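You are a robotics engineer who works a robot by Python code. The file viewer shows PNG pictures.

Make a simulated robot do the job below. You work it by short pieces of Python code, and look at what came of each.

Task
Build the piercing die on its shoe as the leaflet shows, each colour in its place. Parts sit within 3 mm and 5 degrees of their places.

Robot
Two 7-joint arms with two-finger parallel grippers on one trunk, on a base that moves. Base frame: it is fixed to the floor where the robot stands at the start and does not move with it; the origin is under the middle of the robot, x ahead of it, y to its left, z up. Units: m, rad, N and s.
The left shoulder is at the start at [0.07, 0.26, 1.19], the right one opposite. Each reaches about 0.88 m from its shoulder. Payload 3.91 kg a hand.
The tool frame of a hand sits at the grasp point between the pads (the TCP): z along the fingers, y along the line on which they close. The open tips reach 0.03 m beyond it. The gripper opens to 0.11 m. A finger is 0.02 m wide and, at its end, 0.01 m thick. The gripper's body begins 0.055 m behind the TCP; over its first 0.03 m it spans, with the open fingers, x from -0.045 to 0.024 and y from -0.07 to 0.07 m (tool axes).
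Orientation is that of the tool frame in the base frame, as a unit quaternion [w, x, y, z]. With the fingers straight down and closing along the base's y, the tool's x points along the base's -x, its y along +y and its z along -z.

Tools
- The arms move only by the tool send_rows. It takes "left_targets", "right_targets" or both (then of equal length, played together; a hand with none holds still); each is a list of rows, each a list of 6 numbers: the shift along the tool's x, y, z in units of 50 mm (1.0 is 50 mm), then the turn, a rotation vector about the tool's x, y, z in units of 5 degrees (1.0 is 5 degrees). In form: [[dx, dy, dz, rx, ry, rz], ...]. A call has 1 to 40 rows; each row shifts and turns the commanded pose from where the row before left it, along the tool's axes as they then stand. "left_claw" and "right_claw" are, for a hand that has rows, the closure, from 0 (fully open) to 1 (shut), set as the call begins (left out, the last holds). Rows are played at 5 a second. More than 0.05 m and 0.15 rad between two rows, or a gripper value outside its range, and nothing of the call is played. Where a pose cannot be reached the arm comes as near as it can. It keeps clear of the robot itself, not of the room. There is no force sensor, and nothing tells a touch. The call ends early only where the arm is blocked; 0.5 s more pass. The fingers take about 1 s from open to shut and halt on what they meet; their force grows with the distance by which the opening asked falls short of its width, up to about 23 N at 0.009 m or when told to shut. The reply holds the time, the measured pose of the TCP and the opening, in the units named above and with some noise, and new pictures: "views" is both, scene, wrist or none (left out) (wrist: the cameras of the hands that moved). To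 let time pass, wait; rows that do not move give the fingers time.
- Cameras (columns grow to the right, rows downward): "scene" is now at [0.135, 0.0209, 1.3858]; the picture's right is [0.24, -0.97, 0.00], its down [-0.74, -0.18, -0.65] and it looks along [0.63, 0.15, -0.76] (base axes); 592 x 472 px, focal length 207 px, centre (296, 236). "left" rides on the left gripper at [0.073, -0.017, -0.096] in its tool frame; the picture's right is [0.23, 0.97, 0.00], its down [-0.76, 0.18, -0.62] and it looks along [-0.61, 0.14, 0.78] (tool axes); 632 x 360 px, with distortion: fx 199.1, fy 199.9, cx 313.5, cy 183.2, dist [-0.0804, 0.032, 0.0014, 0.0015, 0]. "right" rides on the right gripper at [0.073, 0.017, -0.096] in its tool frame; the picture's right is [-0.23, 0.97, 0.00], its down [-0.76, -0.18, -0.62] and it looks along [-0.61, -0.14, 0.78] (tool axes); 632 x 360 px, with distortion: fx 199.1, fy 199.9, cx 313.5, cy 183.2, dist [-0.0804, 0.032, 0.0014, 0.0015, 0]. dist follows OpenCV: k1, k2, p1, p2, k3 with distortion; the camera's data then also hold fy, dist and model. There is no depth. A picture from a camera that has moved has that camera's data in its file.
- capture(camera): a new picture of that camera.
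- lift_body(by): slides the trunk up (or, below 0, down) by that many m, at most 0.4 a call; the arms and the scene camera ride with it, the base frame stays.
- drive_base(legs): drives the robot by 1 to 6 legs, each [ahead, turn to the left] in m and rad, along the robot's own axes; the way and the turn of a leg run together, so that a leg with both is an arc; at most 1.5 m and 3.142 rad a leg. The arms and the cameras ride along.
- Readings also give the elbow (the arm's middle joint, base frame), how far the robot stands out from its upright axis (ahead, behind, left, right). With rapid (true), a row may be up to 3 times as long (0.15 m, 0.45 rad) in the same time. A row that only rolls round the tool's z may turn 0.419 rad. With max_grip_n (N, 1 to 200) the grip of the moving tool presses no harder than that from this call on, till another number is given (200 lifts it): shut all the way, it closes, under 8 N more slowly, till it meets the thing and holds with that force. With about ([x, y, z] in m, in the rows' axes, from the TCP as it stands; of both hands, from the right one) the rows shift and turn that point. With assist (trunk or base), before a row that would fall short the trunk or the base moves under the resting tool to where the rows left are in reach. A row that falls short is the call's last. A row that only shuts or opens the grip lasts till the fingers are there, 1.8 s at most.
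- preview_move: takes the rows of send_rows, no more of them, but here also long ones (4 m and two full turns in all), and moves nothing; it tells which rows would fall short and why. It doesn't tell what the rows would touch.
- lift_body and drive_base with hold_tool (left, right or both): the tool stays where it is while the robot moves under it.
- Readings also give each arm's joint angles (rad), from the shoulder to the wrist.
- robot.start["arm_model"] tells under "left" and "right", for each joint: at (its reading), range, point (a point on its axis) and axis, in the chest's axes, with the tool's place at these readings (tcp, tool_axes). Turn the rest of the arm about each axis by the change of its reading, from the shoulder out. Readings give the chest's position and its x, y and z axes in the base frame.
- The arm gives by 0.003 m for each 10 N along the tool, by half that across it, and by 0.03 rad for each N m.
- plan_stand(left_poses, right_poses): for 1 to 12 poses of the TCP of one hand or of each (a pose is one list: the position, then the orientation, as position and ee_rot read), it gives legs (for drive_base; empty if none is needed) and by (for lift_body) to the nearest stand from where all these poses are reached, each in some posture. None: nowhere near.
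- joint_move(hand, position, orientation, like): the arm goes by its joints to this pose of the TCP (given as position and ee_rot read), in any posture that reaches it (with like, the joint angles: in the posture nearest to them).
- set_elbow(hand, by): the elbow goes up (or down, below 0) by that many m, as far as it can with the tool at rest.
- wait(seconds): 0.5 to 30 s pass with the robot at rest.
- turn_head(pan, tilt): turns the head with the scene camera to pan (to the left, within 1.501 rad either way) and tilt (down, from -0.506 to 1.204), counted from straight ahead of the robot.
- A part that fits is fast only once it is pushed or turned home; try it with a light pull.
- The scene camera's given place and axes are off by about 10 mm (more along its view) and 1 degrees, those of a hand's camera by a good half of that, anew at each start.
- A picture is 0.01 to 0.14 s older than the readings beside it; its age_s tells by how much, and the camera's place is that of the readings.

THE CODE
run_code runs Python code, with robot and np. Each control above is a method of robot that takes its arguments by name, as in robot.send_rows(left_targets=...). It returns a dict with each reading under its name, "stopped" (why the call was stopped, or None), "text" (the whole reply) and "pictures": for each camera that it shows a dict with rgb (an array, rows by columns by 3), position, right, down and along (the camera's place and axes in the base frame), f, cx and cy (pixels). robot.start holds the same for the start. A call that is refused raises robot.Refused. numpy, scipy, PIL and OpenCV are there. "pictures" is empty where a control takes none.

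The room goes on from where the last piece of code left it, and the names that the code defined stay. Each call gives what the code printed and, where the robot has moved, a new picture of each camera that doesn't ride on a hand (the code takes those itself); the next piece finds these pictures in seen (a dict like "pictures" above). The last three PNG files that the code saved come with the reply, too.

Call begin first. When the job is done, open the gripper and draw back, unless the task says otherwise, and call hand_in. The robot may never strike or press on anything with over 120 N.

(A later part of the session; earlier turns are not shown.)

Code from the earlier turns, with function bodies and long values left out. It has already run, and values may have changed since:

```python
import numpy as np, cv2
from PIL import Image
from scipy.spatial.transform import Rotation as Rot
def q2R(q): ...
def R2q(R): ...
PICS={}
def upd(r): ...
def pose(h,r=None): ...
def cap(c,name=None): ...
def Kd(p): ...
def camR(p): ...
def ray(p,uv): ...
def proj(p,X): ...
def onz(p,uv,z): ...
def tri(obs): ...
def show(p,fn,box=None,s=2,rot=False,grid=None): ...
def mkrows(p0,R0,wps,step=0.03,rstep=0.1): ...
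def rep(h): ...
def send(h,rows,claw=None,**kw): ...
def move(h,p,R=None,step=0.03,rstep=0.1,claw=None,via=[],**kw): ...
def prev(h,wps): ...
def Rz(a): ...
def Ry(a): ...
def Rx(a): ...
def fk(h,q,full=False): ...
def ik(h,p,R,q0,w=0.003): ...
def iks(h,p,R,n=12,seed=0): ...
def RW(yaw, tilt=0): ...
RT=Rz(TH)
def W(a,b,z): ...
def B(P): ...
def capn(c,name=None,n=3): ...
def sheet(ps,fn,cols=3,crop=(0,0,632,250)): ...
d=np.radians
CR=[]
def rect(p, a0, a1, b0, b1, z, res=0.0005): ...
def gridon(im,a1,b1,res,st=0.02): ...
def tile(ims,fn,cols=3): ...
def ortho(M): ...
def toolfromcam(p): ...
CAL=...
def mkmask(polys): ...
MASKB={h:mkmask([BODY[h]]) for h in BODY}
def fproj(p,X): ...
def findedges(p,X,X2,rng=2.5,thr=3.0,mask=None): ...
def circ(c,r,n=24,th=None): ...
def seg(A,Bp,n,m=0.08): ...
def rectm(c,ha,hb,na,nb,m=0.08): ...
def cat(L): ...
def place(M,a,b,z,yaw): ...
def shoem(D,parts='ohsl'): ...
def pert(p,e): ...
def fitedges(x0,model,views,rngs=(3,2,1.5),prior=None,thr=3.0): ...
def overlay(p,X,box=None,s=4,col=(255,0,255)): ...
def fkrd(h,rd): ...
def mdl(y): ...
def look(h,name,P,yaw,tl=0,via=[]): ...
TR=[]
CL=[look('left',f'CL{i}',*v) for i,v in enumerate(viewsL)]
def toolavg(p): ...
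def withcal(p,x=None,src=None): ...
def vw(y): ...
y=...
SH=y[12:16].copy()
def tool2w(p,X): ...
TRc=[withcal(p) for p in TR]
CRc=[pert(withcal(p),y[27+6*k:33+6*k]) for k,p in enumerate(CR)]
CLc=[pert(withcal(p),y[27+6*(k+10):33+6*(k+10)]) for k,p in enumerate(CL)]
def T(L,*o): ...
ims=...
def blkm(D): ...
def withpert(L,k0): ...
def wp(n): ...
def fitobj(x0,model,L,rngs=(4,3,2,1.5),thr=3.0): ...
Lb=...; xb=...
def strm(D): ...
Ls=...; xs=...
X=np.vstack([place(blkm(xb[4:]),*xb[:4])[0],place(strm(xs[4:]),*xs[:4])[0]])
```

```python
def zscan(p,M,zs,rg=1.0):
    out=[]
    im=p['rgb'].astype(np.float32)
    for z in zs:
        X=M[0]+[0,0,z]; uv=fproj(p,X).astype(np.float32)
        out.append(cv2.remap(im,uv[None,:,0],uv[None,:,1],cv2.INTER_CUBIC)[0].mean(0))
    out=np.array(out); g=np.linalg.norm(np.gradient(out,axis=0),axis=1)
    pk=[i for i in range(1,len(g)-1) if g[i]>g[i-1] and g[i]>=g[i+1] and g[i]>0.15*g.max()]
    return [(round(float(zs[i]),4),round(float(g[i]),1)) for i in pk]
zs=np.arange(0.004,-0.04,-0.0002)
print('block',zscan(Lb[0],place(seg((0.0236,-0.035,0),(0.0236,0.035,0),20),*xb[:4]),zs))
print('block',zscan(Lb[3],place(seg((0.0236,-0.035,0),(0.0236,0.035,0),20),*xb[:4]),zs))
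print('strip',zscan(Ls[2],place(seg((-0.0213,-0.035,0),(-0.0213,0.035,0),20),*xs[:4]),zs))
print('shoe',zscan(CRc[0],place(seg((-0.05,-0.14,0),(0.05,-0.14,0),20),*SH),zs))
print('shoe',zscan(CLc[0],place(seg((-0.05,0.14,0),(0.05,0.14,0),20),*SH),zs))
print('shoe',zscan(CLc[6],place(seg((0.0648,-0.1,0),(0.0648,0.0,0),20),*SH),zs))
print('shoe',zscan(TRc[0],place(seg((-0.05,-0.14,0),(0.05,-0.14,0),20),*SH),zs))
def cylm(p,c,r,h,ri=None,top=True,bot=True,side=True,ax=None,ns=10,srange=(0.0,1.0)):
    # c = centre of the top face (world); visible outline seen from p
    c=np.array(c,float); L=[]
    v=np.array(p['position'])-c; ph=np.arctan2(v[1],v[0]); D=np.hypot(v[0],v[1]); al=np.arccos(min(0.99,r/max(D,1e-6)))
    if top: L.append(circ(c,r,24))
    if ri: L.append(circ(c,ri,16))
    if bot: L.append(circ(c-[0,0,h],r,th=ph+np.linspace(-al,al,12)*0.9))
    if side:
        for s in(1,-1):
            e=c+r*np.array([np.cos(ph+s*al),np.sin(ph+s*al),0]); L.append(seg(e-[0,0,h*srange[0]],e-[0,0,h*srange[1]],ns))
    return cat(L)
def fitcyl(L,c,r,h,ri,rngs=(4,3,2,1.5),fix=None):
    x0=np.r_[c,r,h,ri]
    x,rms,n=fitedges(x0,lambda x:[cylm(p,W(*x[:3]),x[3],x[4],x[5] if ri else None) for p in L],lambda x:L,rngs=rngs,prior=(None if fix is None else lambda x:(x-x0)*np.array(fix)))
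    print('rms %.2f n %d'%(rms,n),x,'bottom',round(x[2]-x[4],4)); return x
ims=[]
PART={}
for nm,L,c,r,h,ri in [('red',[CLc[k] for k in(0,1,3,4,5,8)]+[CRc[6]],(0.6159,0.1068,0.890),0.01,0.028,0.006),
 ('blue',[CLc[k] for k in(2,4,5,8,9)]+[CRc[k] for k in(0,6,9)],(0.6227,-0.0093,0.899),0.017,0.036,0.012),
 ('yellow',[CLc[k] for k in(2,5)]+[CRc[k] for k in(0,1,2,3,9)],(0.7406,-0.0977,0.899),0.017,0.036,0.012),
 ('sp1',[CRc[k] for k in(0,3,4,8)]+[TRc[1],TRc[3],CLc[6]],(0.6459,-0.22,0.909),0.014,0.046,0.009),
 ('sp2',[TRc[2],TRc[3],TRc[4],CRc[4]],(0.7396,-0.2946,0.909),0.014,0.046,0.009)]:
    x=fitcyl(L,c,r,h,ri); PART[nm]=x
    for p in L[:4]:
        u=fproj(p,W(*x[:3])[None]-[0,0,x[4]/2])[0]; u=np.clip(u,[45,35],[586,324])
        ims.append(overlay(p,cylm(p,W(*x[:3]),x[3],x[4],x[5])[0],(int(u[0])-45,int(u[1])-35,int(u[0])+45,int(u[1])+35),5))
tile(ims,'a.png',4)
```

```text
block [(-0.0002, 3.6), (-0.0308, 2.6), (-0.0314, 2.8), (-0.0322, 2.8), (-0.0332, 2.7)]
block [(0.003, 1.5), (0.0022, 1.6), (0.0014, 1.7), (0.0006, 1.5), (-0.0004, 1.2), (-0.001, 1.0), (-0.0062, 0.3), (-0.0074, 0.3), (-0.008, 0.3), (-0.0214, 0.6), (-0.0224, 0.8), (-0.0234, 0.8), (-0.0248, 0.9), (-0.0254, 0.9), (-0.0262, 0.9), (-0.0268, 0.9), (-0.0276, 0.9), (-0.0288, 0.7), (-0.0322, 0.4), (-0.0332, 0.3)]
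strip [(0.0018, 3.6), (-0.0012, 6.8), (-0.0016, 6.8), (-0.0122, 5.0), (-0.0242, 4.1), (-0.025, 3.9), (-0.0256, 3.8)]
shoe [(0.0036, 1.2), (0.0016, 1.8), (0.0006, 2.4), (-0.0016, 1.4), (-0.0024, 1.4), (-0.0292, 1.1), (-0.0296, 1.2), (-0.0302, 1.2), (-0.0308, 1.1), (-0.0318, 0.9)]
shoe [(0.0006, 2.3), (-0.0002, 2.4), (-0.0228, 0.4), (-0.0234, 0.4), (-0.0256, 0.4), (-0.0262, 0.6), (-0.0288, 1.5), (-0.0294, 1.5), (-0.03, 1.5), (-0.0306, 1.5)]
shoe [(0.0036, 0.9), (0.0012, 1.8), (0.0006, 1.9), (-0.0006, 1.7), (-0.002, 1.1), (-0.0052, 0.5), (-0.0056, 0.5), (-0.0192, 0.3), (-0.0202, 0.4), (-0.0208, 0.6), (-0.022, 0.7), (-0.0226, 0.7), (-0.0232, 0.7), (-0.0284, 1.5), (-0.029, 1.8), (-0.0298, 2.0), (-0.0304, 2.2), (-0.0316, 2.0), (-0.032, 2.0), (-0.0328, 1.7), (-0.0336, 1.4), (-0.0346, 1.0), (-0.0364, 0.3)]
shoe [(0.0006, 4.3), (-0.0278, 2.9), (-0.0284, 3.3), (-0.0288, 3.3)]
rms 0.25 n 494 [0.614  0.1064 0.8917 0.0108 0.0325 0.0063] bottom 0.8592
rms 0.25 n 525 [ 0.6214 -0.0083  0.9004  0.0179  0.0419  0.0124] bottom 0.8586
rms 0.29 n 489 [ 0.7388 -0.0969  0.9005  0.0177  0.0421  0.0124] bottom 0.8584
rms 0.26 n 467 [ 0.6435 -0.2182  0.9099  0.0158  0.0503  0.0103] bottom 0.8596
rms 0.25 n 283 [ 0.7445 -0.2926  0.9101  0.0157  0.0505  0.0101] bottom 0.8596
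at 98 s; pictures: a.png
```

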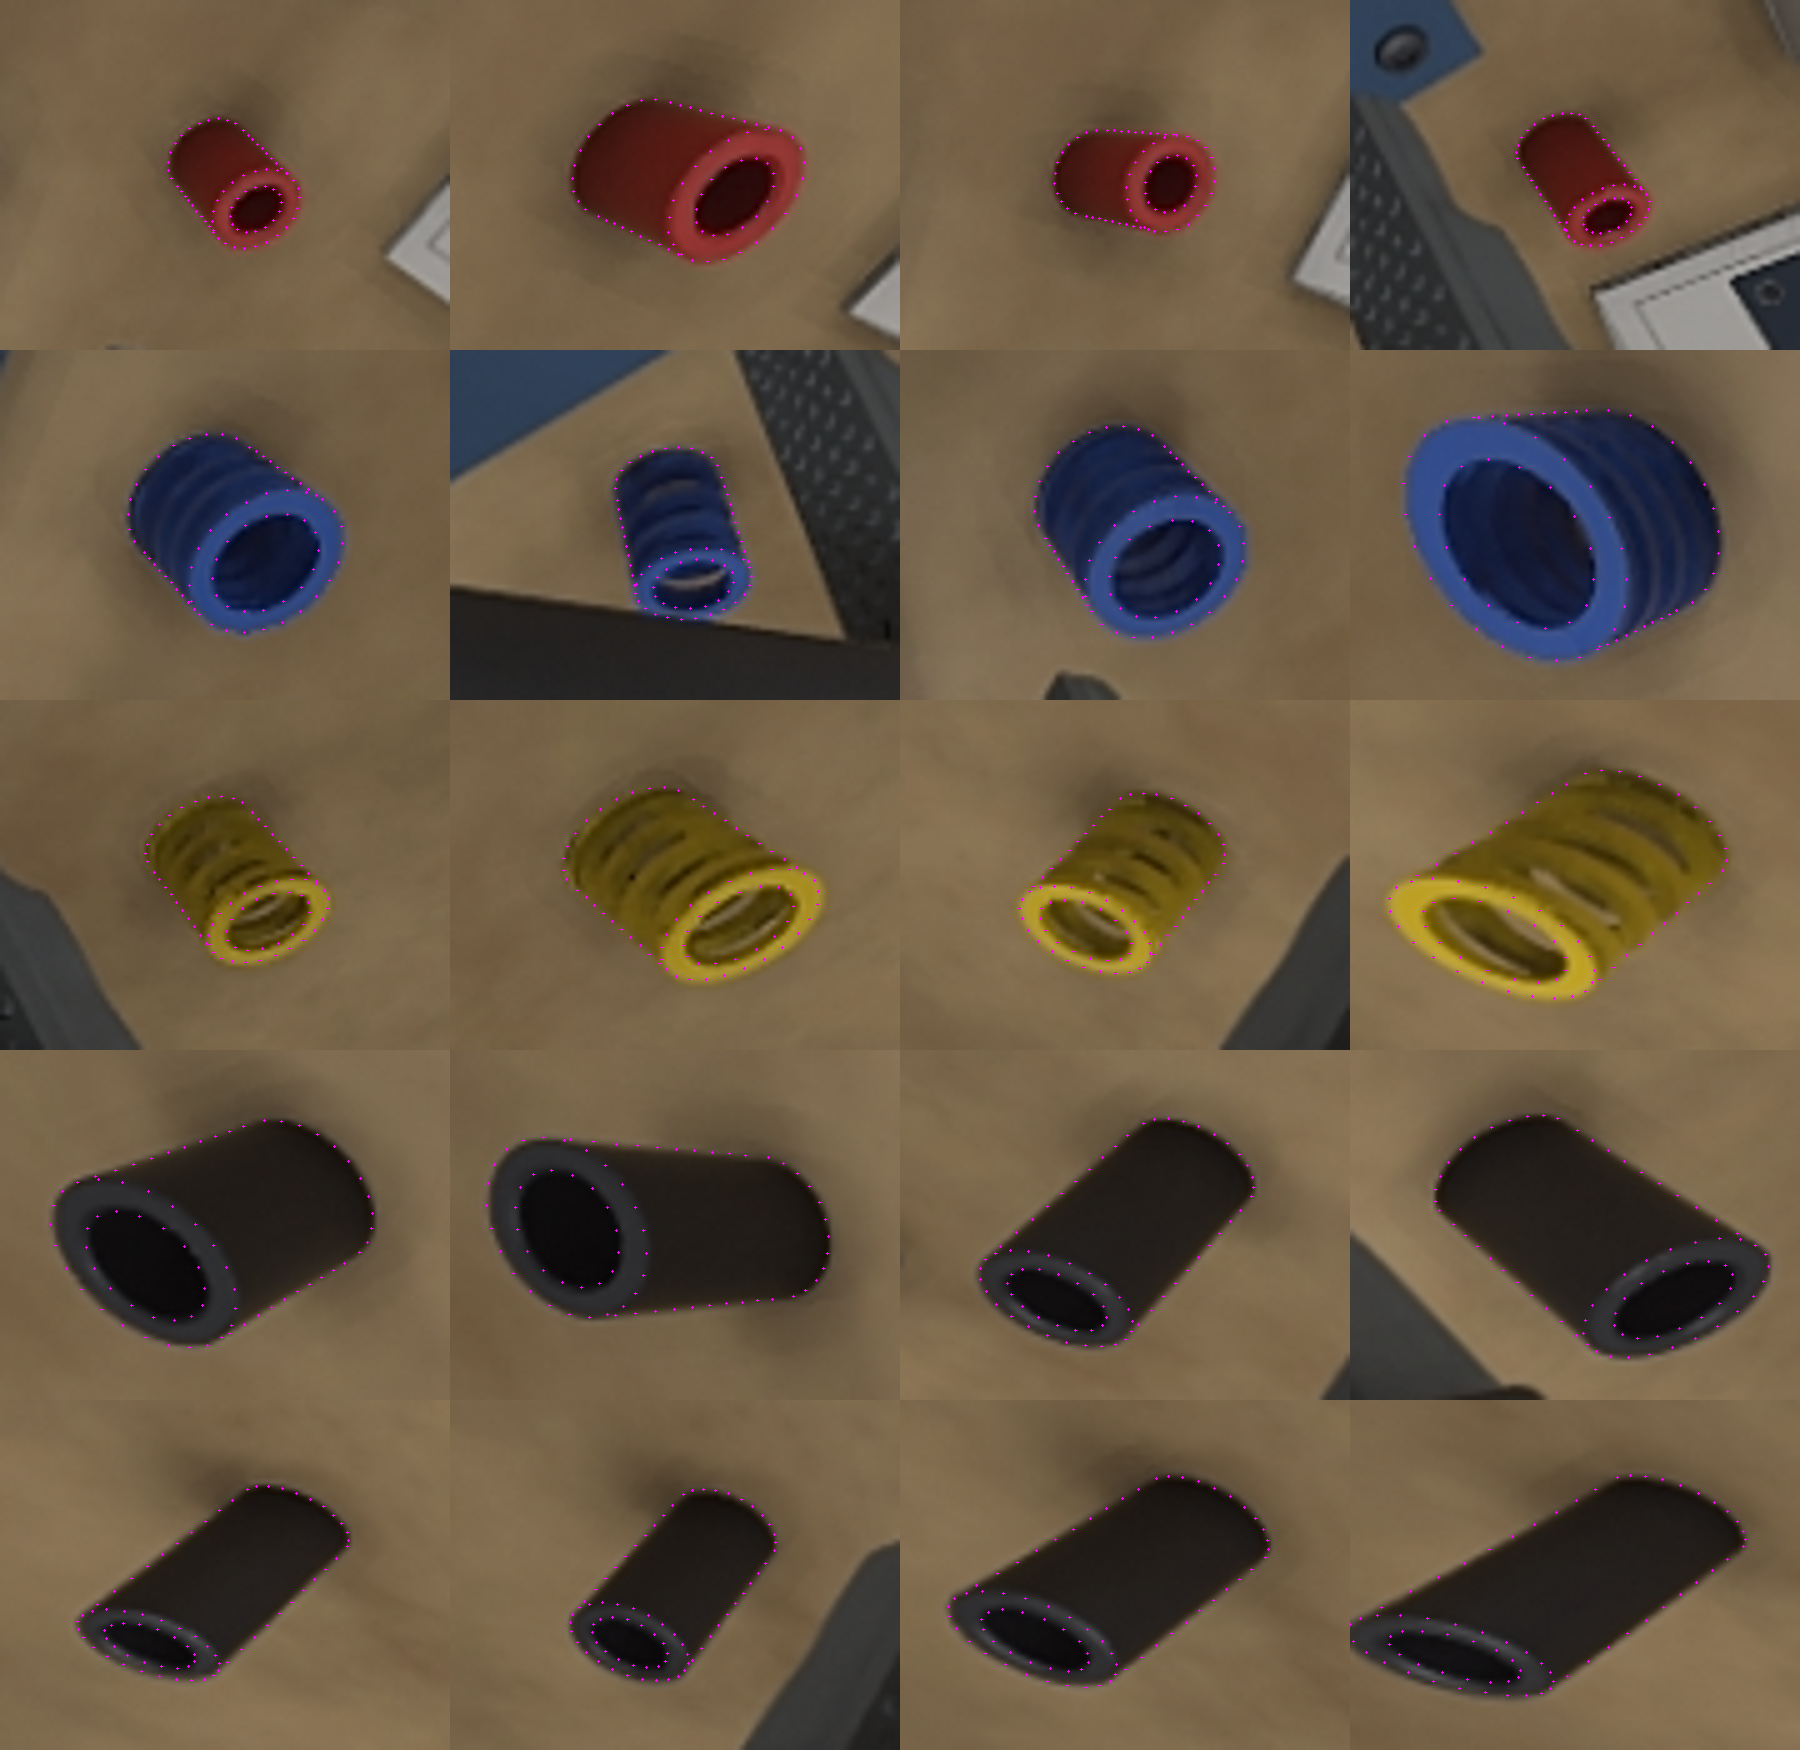

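```python
move('left',W(0.46,0.05,1.06),RW(d(-40)),rstep=0.14)
RK=[]
for i,(P,yaw,tl) in enumerate([((0.50,0.20,1.06),60,0),((0.54,0.30,1.06),90,0),((0.54,0.40,1.06),90,0),((0.53,0.49,1.03),90,0),((0.52,0.46,0.98),60,0),((0.50,0.44,1.02),130,0),((0.50,0.33,1.03),140,0)]):
    RK.append(look('left',f'RK{i}',P,yaw,tl))
sheet(RK,'a.png',2)
```

```text
at 120 s; pictures: scene, a.png
```

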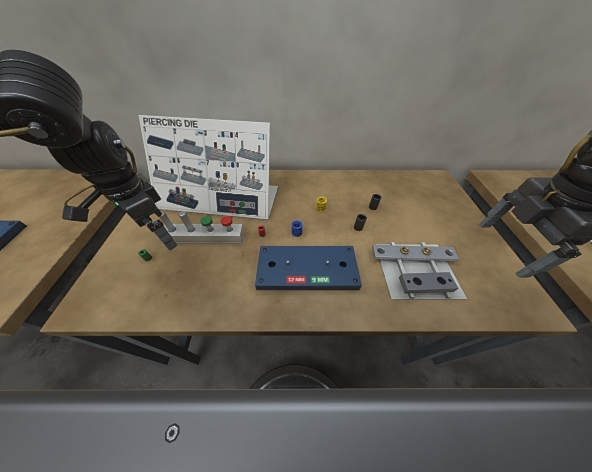

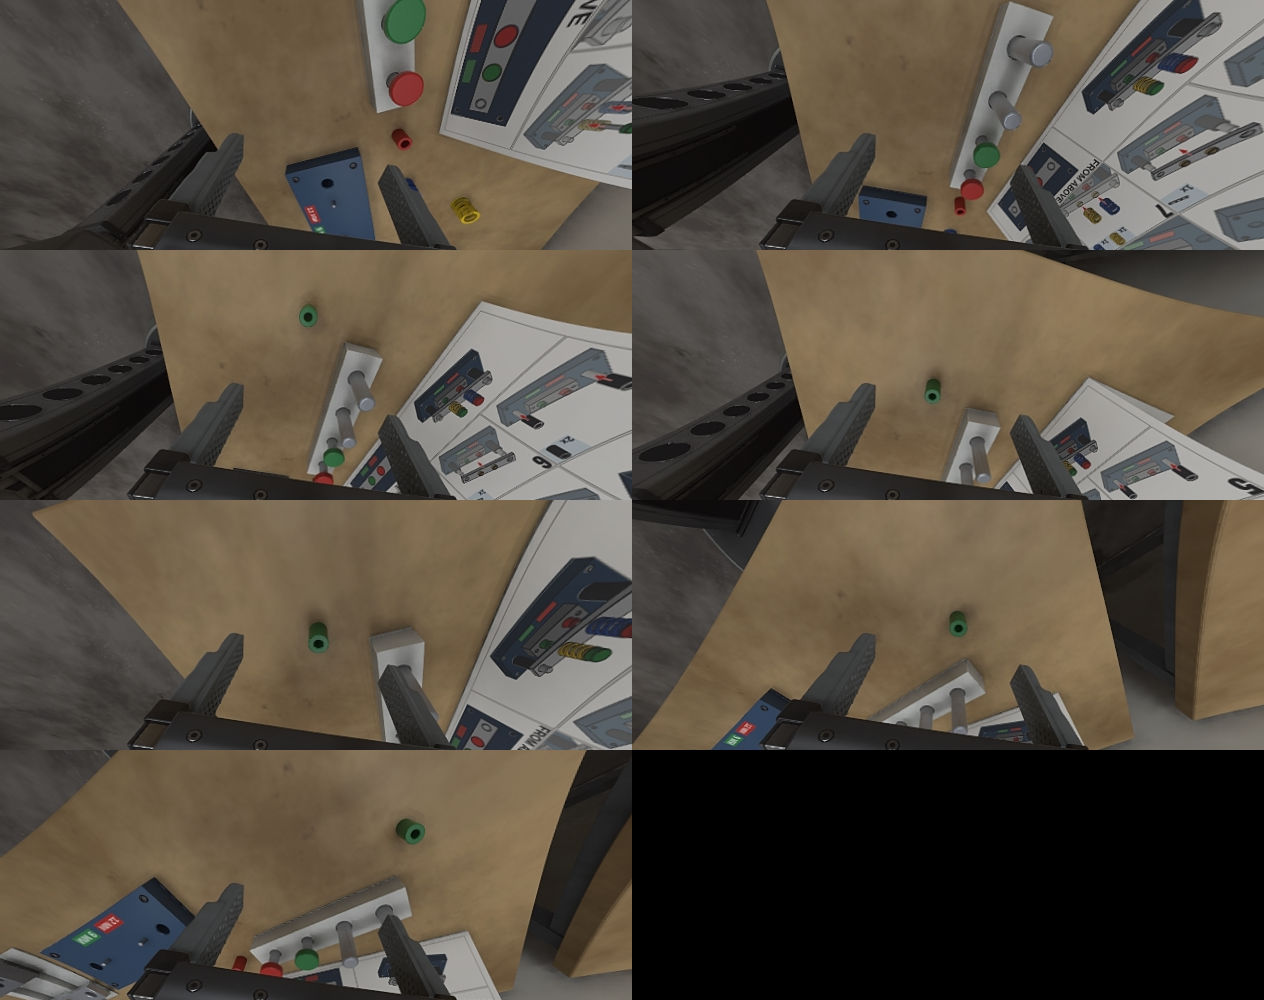

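```python
RKc=[withcal(p) for p in RK]
print('green btn',T(RKc,(2,(308,67)),(3,(300,146)),(4,(318,144)),(5,(326,128)),(6,(415,83))))
print('postA(outer)',T(RKc,(1,(407,54)),(2,(366,154)),(3,(351,227))))
print('postB',T(RKc,(1,(381,121)),(2,(349,192)),(6,(350,213))))
print('green punch',T(RKc,(0,(405,21)),(1,(355,155)),(2,(333,208)),(6,(307,211))))
print('red punch',T(RKc,(0,(407,89)),(1,(341,190)),(6,(271,222))))
print('leaflet BR',T(RKc+CLc,(0,(440,133)),(7,(443,145)),(8,(501,109))))
print('leaflet BL',T(RKc,(2,(482,51)),(3,(457,128)),(6,(467,182))))
LFc=[withcal(PICS[k]) for k in('LF1','LF2','LF3')]
PART['green']=fitcyl([RKc[k] for k in(2,3,4,5,6)],(0.54,0.455,0.891),0.011,0.032,0.005,rngs=(8,6,4,3,2))
tile([overlay(RKc[k],W(0,0,0)[None],bx,6) for k,bx in ((1,(300,0,440,220)),(2,(280,20,420,240)))],'a.png',2)
tile([overlay(p,W(0,0,0)[None],bx,6) for p,bx in ((RKc[6],(220,120,440,240)),(CLc[4],(420,80,630,200)))][:1],'b.png',1)
```

```text
green btn (array([0.5195, 0.4418, 0.8934]), [0.9, 0.5, 0.1, 0.3, 0.7])
postA(outer) (array([0.6009, 0.3825, 0.9668]), [0.7, 1.1, 0.5])
postB (array([0.6026, 0.3229, 0.9677]), [0.8, 0.9, 0.6])
green punch (array([0.6015, 0.2632, 0.9401]), [1.1, 1.6, 1.3, 0.6])
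red punch (array([0.6038, 0.2005, 0.9354]), [0.5, 0.7, 0.4])
leaflet BR (array([0.6792, 0.0923, 0.8639]), [1.4, 1.8, 0.6])
leaflet BL (array([0.7323, 0.5075, 0.8678]), [0.8, 0.6, 1.4])
rms 0.43 n 197 [0.5368 0.4548 0.8834 0.0092 0.0166 0.0094] bottom 0.8668
at 120 s; pictures: a.png, b.png
```

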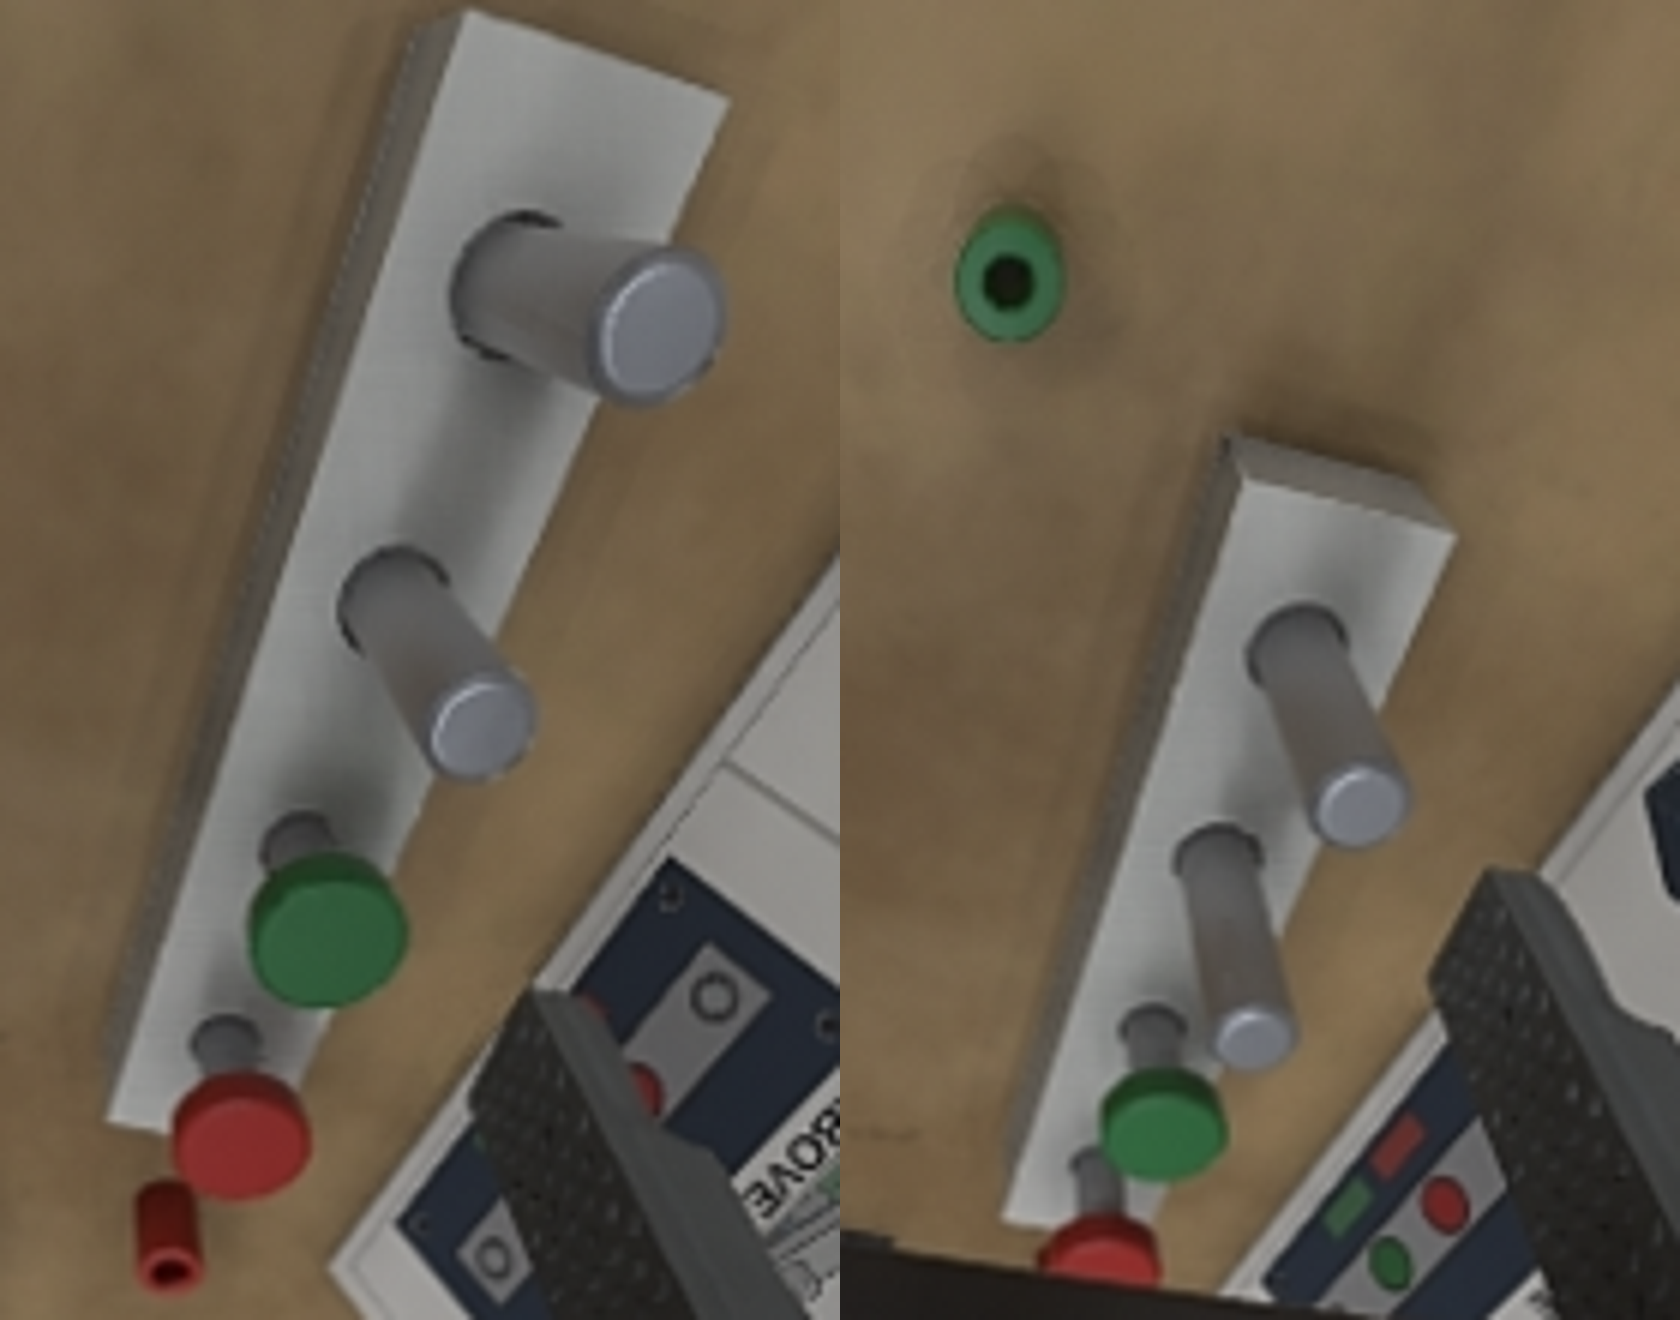

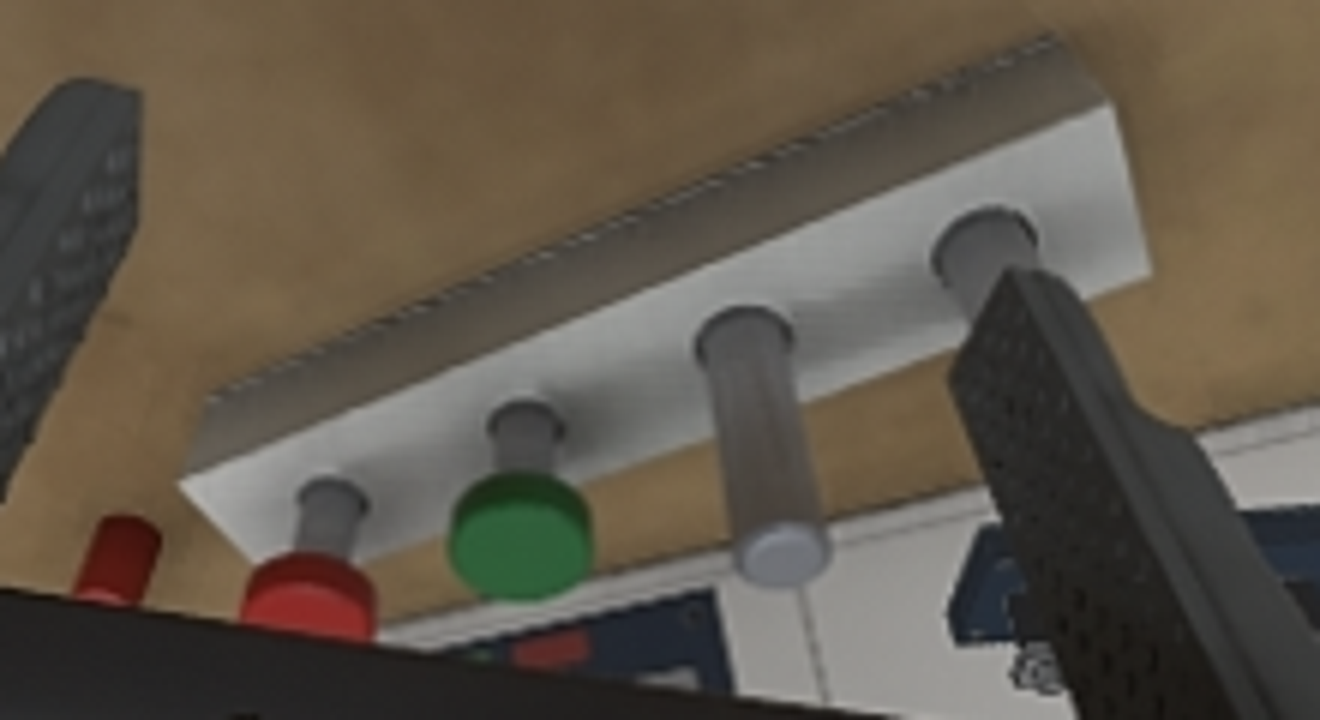

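```python
PART['green']=fitcyl([RKc[k] for k in(2,3,4,5,6)],(0.5195,0.4418,0.892),0.011,0.032,0.005)
move('left',W(0.45,0.25,1.05),RW(d(90)),rstep=0.14)
def gapclaw(g): return float(np.clip(1-g/0.11,0,1))
def rel(h,dv=(0,0,0),drot=(0,0,0),step=0.01,claw=None,**kw):
    # dv, drot in the bench frame
    P,R=pose(h)
    return send(h,mkrows(P,R,[(P+RT@np.array(dv,float),Rot.from_rotvec(RT@np.array(drot,float)).as_matrix()@R)],step,0.05),claw,**kw)
def grip(h,claw,n=6,**kw):
    r=send(h,[[0]*6]*n,claw,**kw); print('gap',r[h+'_finger_gap']); return r
def box(x0,x1,y0,y1,z0,z1): return np.array([[x,y,z] for x in(x0,x1) for y in(y0,y1) for z in(z0,z1)],float)
def handhulls(P,R,g,body=True):
    H=[]
    for s in(1,-1):
        H.append(box(-.0105,.0105,s*g/2,s*(g/2+.011),-0.02,.031)); H.append(box(-.012,.012,s*g/2,s*(g/2+.019),-0.056,.005))
    if body: H+=[box(-.045,.03,-.075,.075,-0.16,-0.055),box(0.02,0.11,-.045,.045,-0.15,-0.07)]
    return [h@R.T+P for h in H]
def cylhull(c,r,h): return np.vstack([circ(np.array(c),r,16)[0],circ(np.array(c)-[0,0,h],r,16)[0]])
def hullmask(p,hulls,base=None,er=5):
    m=np.ones(p['rgb'].shape[:2],np.uint8)
    for H in hulls:
        # densify the edges so that points behind the camera can be dropped
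        H=np.vstack([H]+[(H[:,None]*t+H[None]*(1-t)).reshape(-1,3) for t in(0.15,0.3,0.5)]) if len(H)<=8 else H
        Xc=(H-p['position'])@camR(p); ok=(Xc[:,2]>0.01)&(np.hypot(Xc[:,0],Xc[:,1])<2.2*Xc[:,2])
        if ok.sum()<3: continue
        cv2.fillConvexPoly(m,cv2.convexHull(np.round(fproj(p,H[ok])).astype(np.int32)),0)
    m=cv2.erode(m,np.ones((er,er),np.uint8))
    return m if base is None else m&base
def view(h,name=None,n=3):
    p=withcal(capn(h,name,n)); rd=p['rd']
    hs=handhulls(*p['tool'],rd[h+'_finger_gap'],False)
    o='left' if h=='right' else 'right'
    hs+=handhulls(*pose(o,rd),rd[o+'_finger_gap'],True)
    p['mask']=p['mask0']=hullmask(p,hs,MASKB[h]); return p
BD=np.array([0.0236,0.0654,0.032,0.0119,0.0119,0.055,0.0049,0.0049])
move('right',W(xb[0],xb[1],0.96),RW(-np.pi/2+xb[3]),claw=gapclaw(0.072),via=[(W(xb[0],xb[1],1.02),RW(-np.pi/2+xb[3]))])
p=view('right')
x,rms,n=fitedges(xb[:4],lambda x:place(blkm(BD),*x),lambda x:[p],rngs=(3,2,1.5)); print(x,rms,n,'tool',B(p['tool'][0]),Rot.from_matrix(p['tool'][1]@RW(-np.pi/2).T).as_rotvec())
Image.fromarray(overlay(p,place(blkm(BD),*x)[0],(170,0,470,250),4)).save('a.png')
```

```text
rms 0.26 n 358 [0.5197 0.4416 0.8939 0.0108 0.0329 0.005 ] bottom 0.861
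[ 0.4253 -0.3556  0.8958  0.0272] 0.302879902223169 128 tool [ 0.4256 -0.3555  0.961 ] [-0.0039  0.0067  0.0268]
at 124 s; pictures: scene, a.png
```

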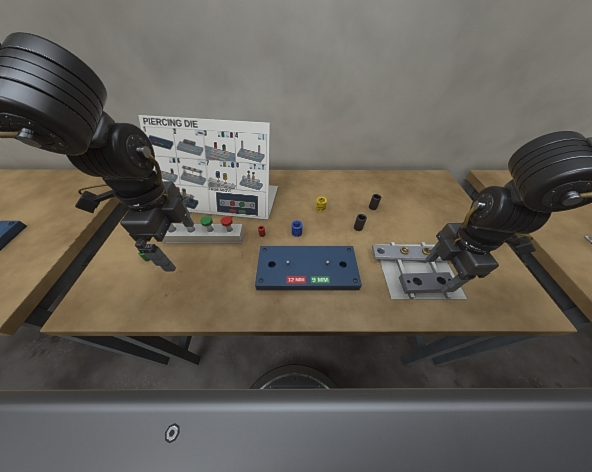

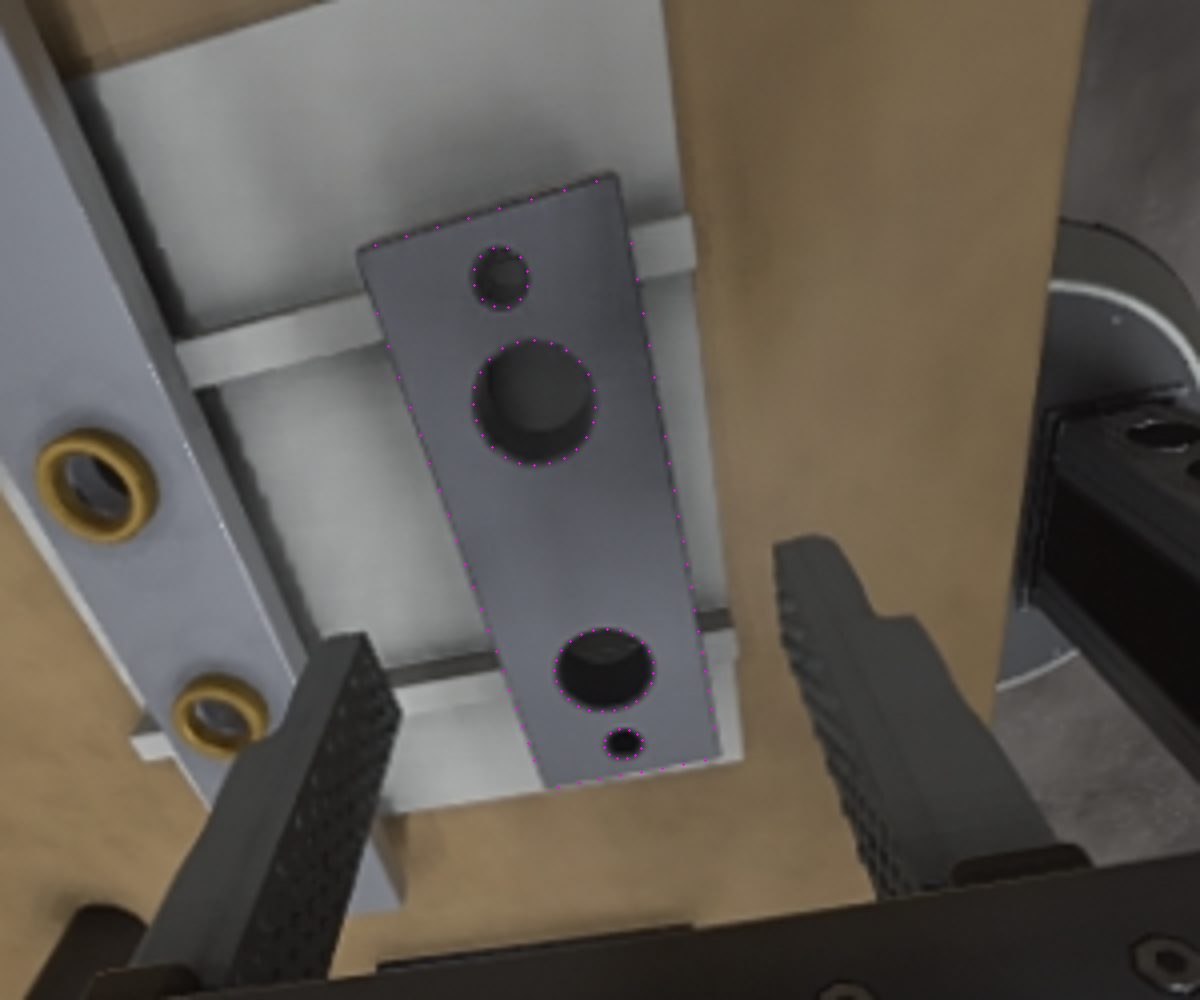

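```python
def rerr(Rwant,R): return B(Rot.from_matrix(Rwant@R.T).as_rotvec())
def toolnow(h):
    upd(robot.wait(seconds=0.5)); p=cap(h); P,R=toolavg(p); return B(P),R
Rw=RW(-np.pi/2+x[3])
rel('right',np.array([x[0],x[1],0.925])-B(p['tool'][0]),rerr(Rw,p['tool'][1]))
P,R=toolnow('right'); print(P,rerr(Rw,R))
rel('right',np.array([x[0],x[1],0.907])-P,rerr(Rw,R)*0.7)
P,R=toolnow('right'); print(P,rerr(Rw,R))
p0=view('right')
grip('right',1.0,8)
p=view('right'); print(B(p['tool'][0]),rerr(Rw,p['tool'][1]))
for q in (p0,p):
    xx,rms,n=fitedges(x,lambda x:place(blkm(BD),*x),lambda x:[q],rngs=(4,3,2,1.5)); print(xx,rms,n,xx[:3]-B(q['tool'][0]))
Image.fromarray(overlay(p,place(blkm(BD),*xx)[0],(170,0,470,250),4)).save('a.png')
```

```text
[ 0.427  -0.3532  0.9253] [ 0.0029  0.0037 -0.0096]
[ 0.4244 -0.3561  0.9066] [-0.0088  0.0043 -0.0006]
gap 0.0479
[ 0.4244 -0.3561  0.9067] [-0.0086  0.002  -0.0003]
[ 0.4255 -0.3556  0.8972  0.032 ] 0.325675356199452 94 [ 0.0011  0.0005 -0.0095]
[ 0.4239 -0.3556  0.897   0.0248] 0.3101307340756503 80 [-0.0006  0.0005 -0.0096]
at 131 s; pictures: scene, a.png
```

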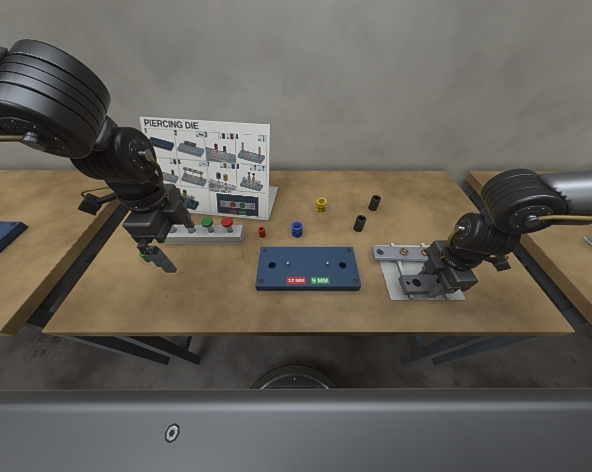

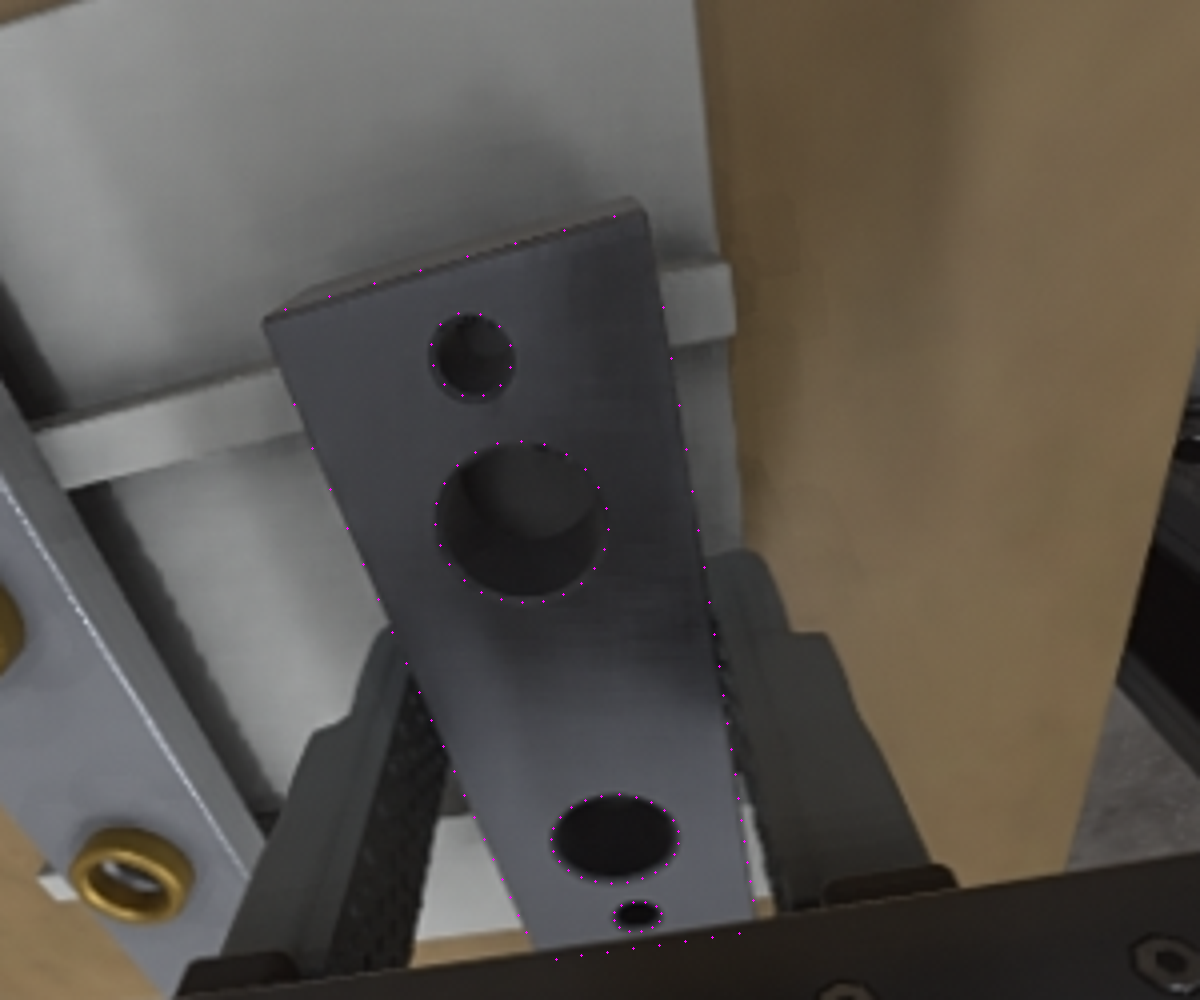

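```python
rel('right',(0,0,0.05),step=0.012)
move('right',W(SH[0],SH[1],0.965),RW(-np.pi/2+SH[3]),step=0.02)
p=view('right'); print(B(p['tool'][0]),rerr(RW(-np.pi/2+SH[3]),p['tool'][1]),p['rd']['right_finger_gap'])
show(p,'a.png',(150,0,480,250),4)
```

```text
[ 0.4807 -0.0365  0.9643] [ 0.0023  0.0011 -0.0049] 0.0
at 137 s; pictures: scene, a.png
```

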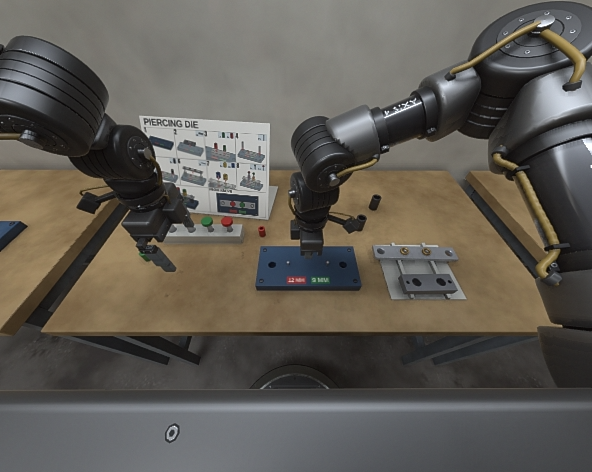

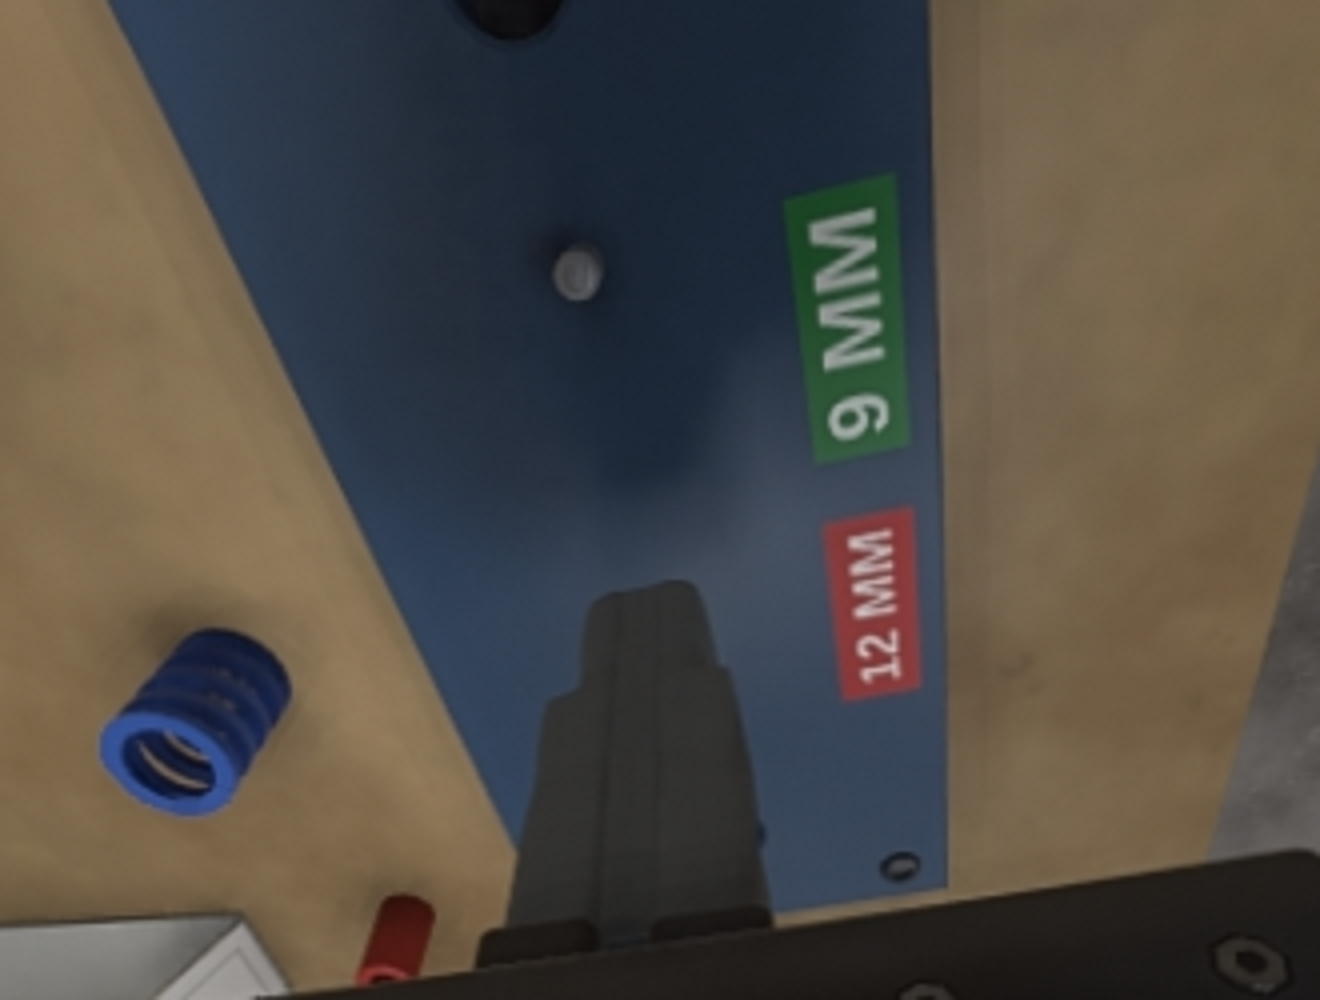

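```python
move('right',W(xb[0],xb[1],0.96),RW(-np.pi/2+xb[3]),claw=gapclaw(0.072),via=[(W(0.46,-0.15,0.99),RW(-np.pi/2))])
p=view('right')
BD=np.array([0.0238,0.0657,0.032,0.0119,0.0119,0.055,0.0049,0.0049])
x,rms,n=fitedges(xb[:4],lambda x:place(blkm(BD),*x),lambda x:[p],rngs=(5,3,2,1.5)); print(x,rms,n,'tool',B(p['tool'][0]),rerr(RW(-np.pi/2+x[3]),p['tool'][1]))
Image.fromarray(overlay(p,place(blkm(BD),*x)[0],(170,0,470,250),4)).save('a.png')
```

```text
[ 0.4239 -0.3523  0.8962  0.0094] 0.2835190155075628 128 tool [ 0.4243 -0.3541  0.9616] [ 0.0014 -0.0008 -0.0152]
at 140 s; pictures: scene, a.png
```

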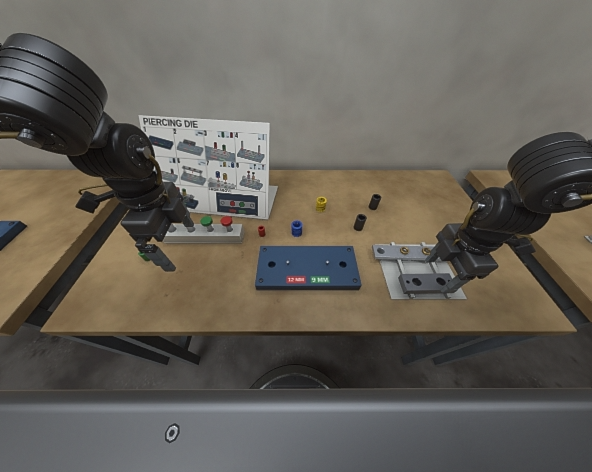

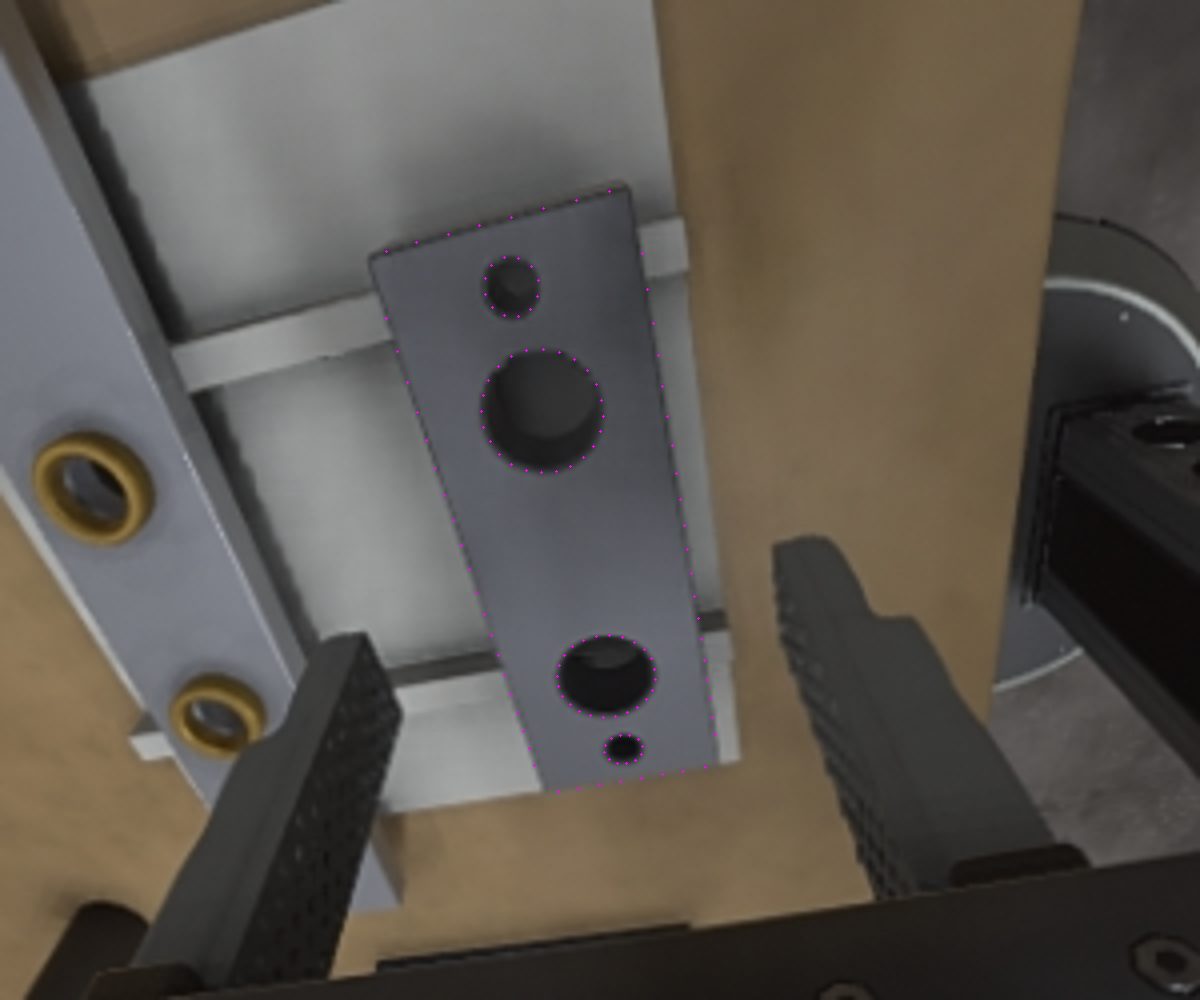

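```python
Rw=RW(-np.pi/2+x[3])
rel('right',np.array([x[0],x[1],0.92])-B(p['tool'][0]),rerr(Rw,p['tool'][1]))
P,R=toolnow('right'); print(P,rerr(Rw,R))
rel('right',np.array([x[0],x[1],0.901])-P,rerr(Rw,R)*0.5,step=0.005)
P,R=toolnow('right'); print(P,rerr(Rw,R))
r=grip('right',1.0,10); print(r['text'])
def place6(M,x):
    R=RT@Rot.from_rotvec([x[4],x[5],0]).as_matrix()@Rz(x[3]); t=W(*x[:3]); return M[0]@R.T+t,M[1]@R.T+t
def fitblk(q,x0,rngs=(4,3,2,1.5)):
    q=dict(q); q['mask']=MASKB['right']
    xx,rms,n=fitedges(x0,lambda x:place6(blkm(BD),x),lambda x:[q],rngs=rngs); print('blk',xx,round(rms,2),n,'rel',xx[:3]-B(q['tool'][0]),'toolz',B(q['tool'][0])[2].round(4),'gap',q['rd']['right_finger_gap'],'t',q['rd']['time']); return xx
p0=view('right'); xx=fitblk(p0,np.r_[x,0,0])
ims=[p0['rgb'][:250,170:470]]
for i in range(3):
    rel('right',(0,0,0.003 if i<2 else 0),step=0.001)
    p=view('right',n=2); xx=fitblk(p,np.r_[xx[:2],xx[2]+(0.002 if i<2 else 0),xx[3:]]); ims.append(p['rgb'][:250,170:470])
tile([cv2.resize(i,None,fx=3,fy=3,interpolation=cv2.INTER_CUBIC) for i in ims],'a.png',2)
```

```text
[ 0.4246 -0.3516  0.9179] [ 0.0036 -0.0027 -0.0071]
[ 0.4235 -0.3529  0.9022] [ 0.0037 -0.0027  0.0014]
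gap 0.0478
time: 146.0
left_position: [0.3769, 0.3508, 1.0505]
left_ee_rot: [-0.002, 0.615, 0.788, 0.0]
left_finger_gap: 0.1098
left_joint angles: [2.262, 0.663, -2.009, 2.328, -1.215, 0.4, 1.62]
left_elbow: [0.2479, 0.5475, 1.3744]
right_position: [0.4947, -0.2426, 0.9018]
right_ee_rot: [0.0, 0.789, -0.614, -0.002]
right_finger_gap: 0.0478
right_joint angles: [1.951, 0.963, -2.199, 2.346, -1.197, -0.056, 1.295]
right_elbow: [0.4678, -0.4573, 1.256]
right joints allow a turn about the tool's z of: [1.571, -4.189]
trunk travel left (down, up): [-0.696, 0.244]
robot x, y, heading: [0.0466, 0.0124, 0.243]
stands out: [0.471, 0.284, 0.547, 0.633]
chest position: [0.0494, 0.0107, 1.1839]
chest axes: [[0.9712, 0.2383, 0.0], [-0.2383, 0.9712, 0.0], [0.0, 0.0, 1.0]]
head pan, tilt: [0.002, 0.901]
blk [ 0.4235 -0.3542  0.8961  0.0109  0.0099 -0.004 ] 0.32 95 rel [-0.0006 -0.0003 -0.0056] toolz 0.9018 gap 0.0478 t 146.5
blk [ 0.4236 -0.3536  0.8963  0.0098  0.0123 -0.0055] 0.34 97 rel [-0.0006 -0.0003 -0.0057] toolz 0.9021 gap 0.0478 t 148.0
blk [ 0.4232 -0.3531  0.8987  0.01    0.0114 -0.0001] 0.33 96 rel [-0.0006 -0.0003 -0.0056] toolz 0.9043 gap 0.0478 t 149.6
blk [ 0.4232 -0.3531  0.8987  0.0099  0.011  -0.0003] 0.33 97 rel [-0.0006 -0.0003 -0.0057] toolz 0.9043 gap 0.0478 t 150.4
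at 150 s; pictures: scene, a.png
```

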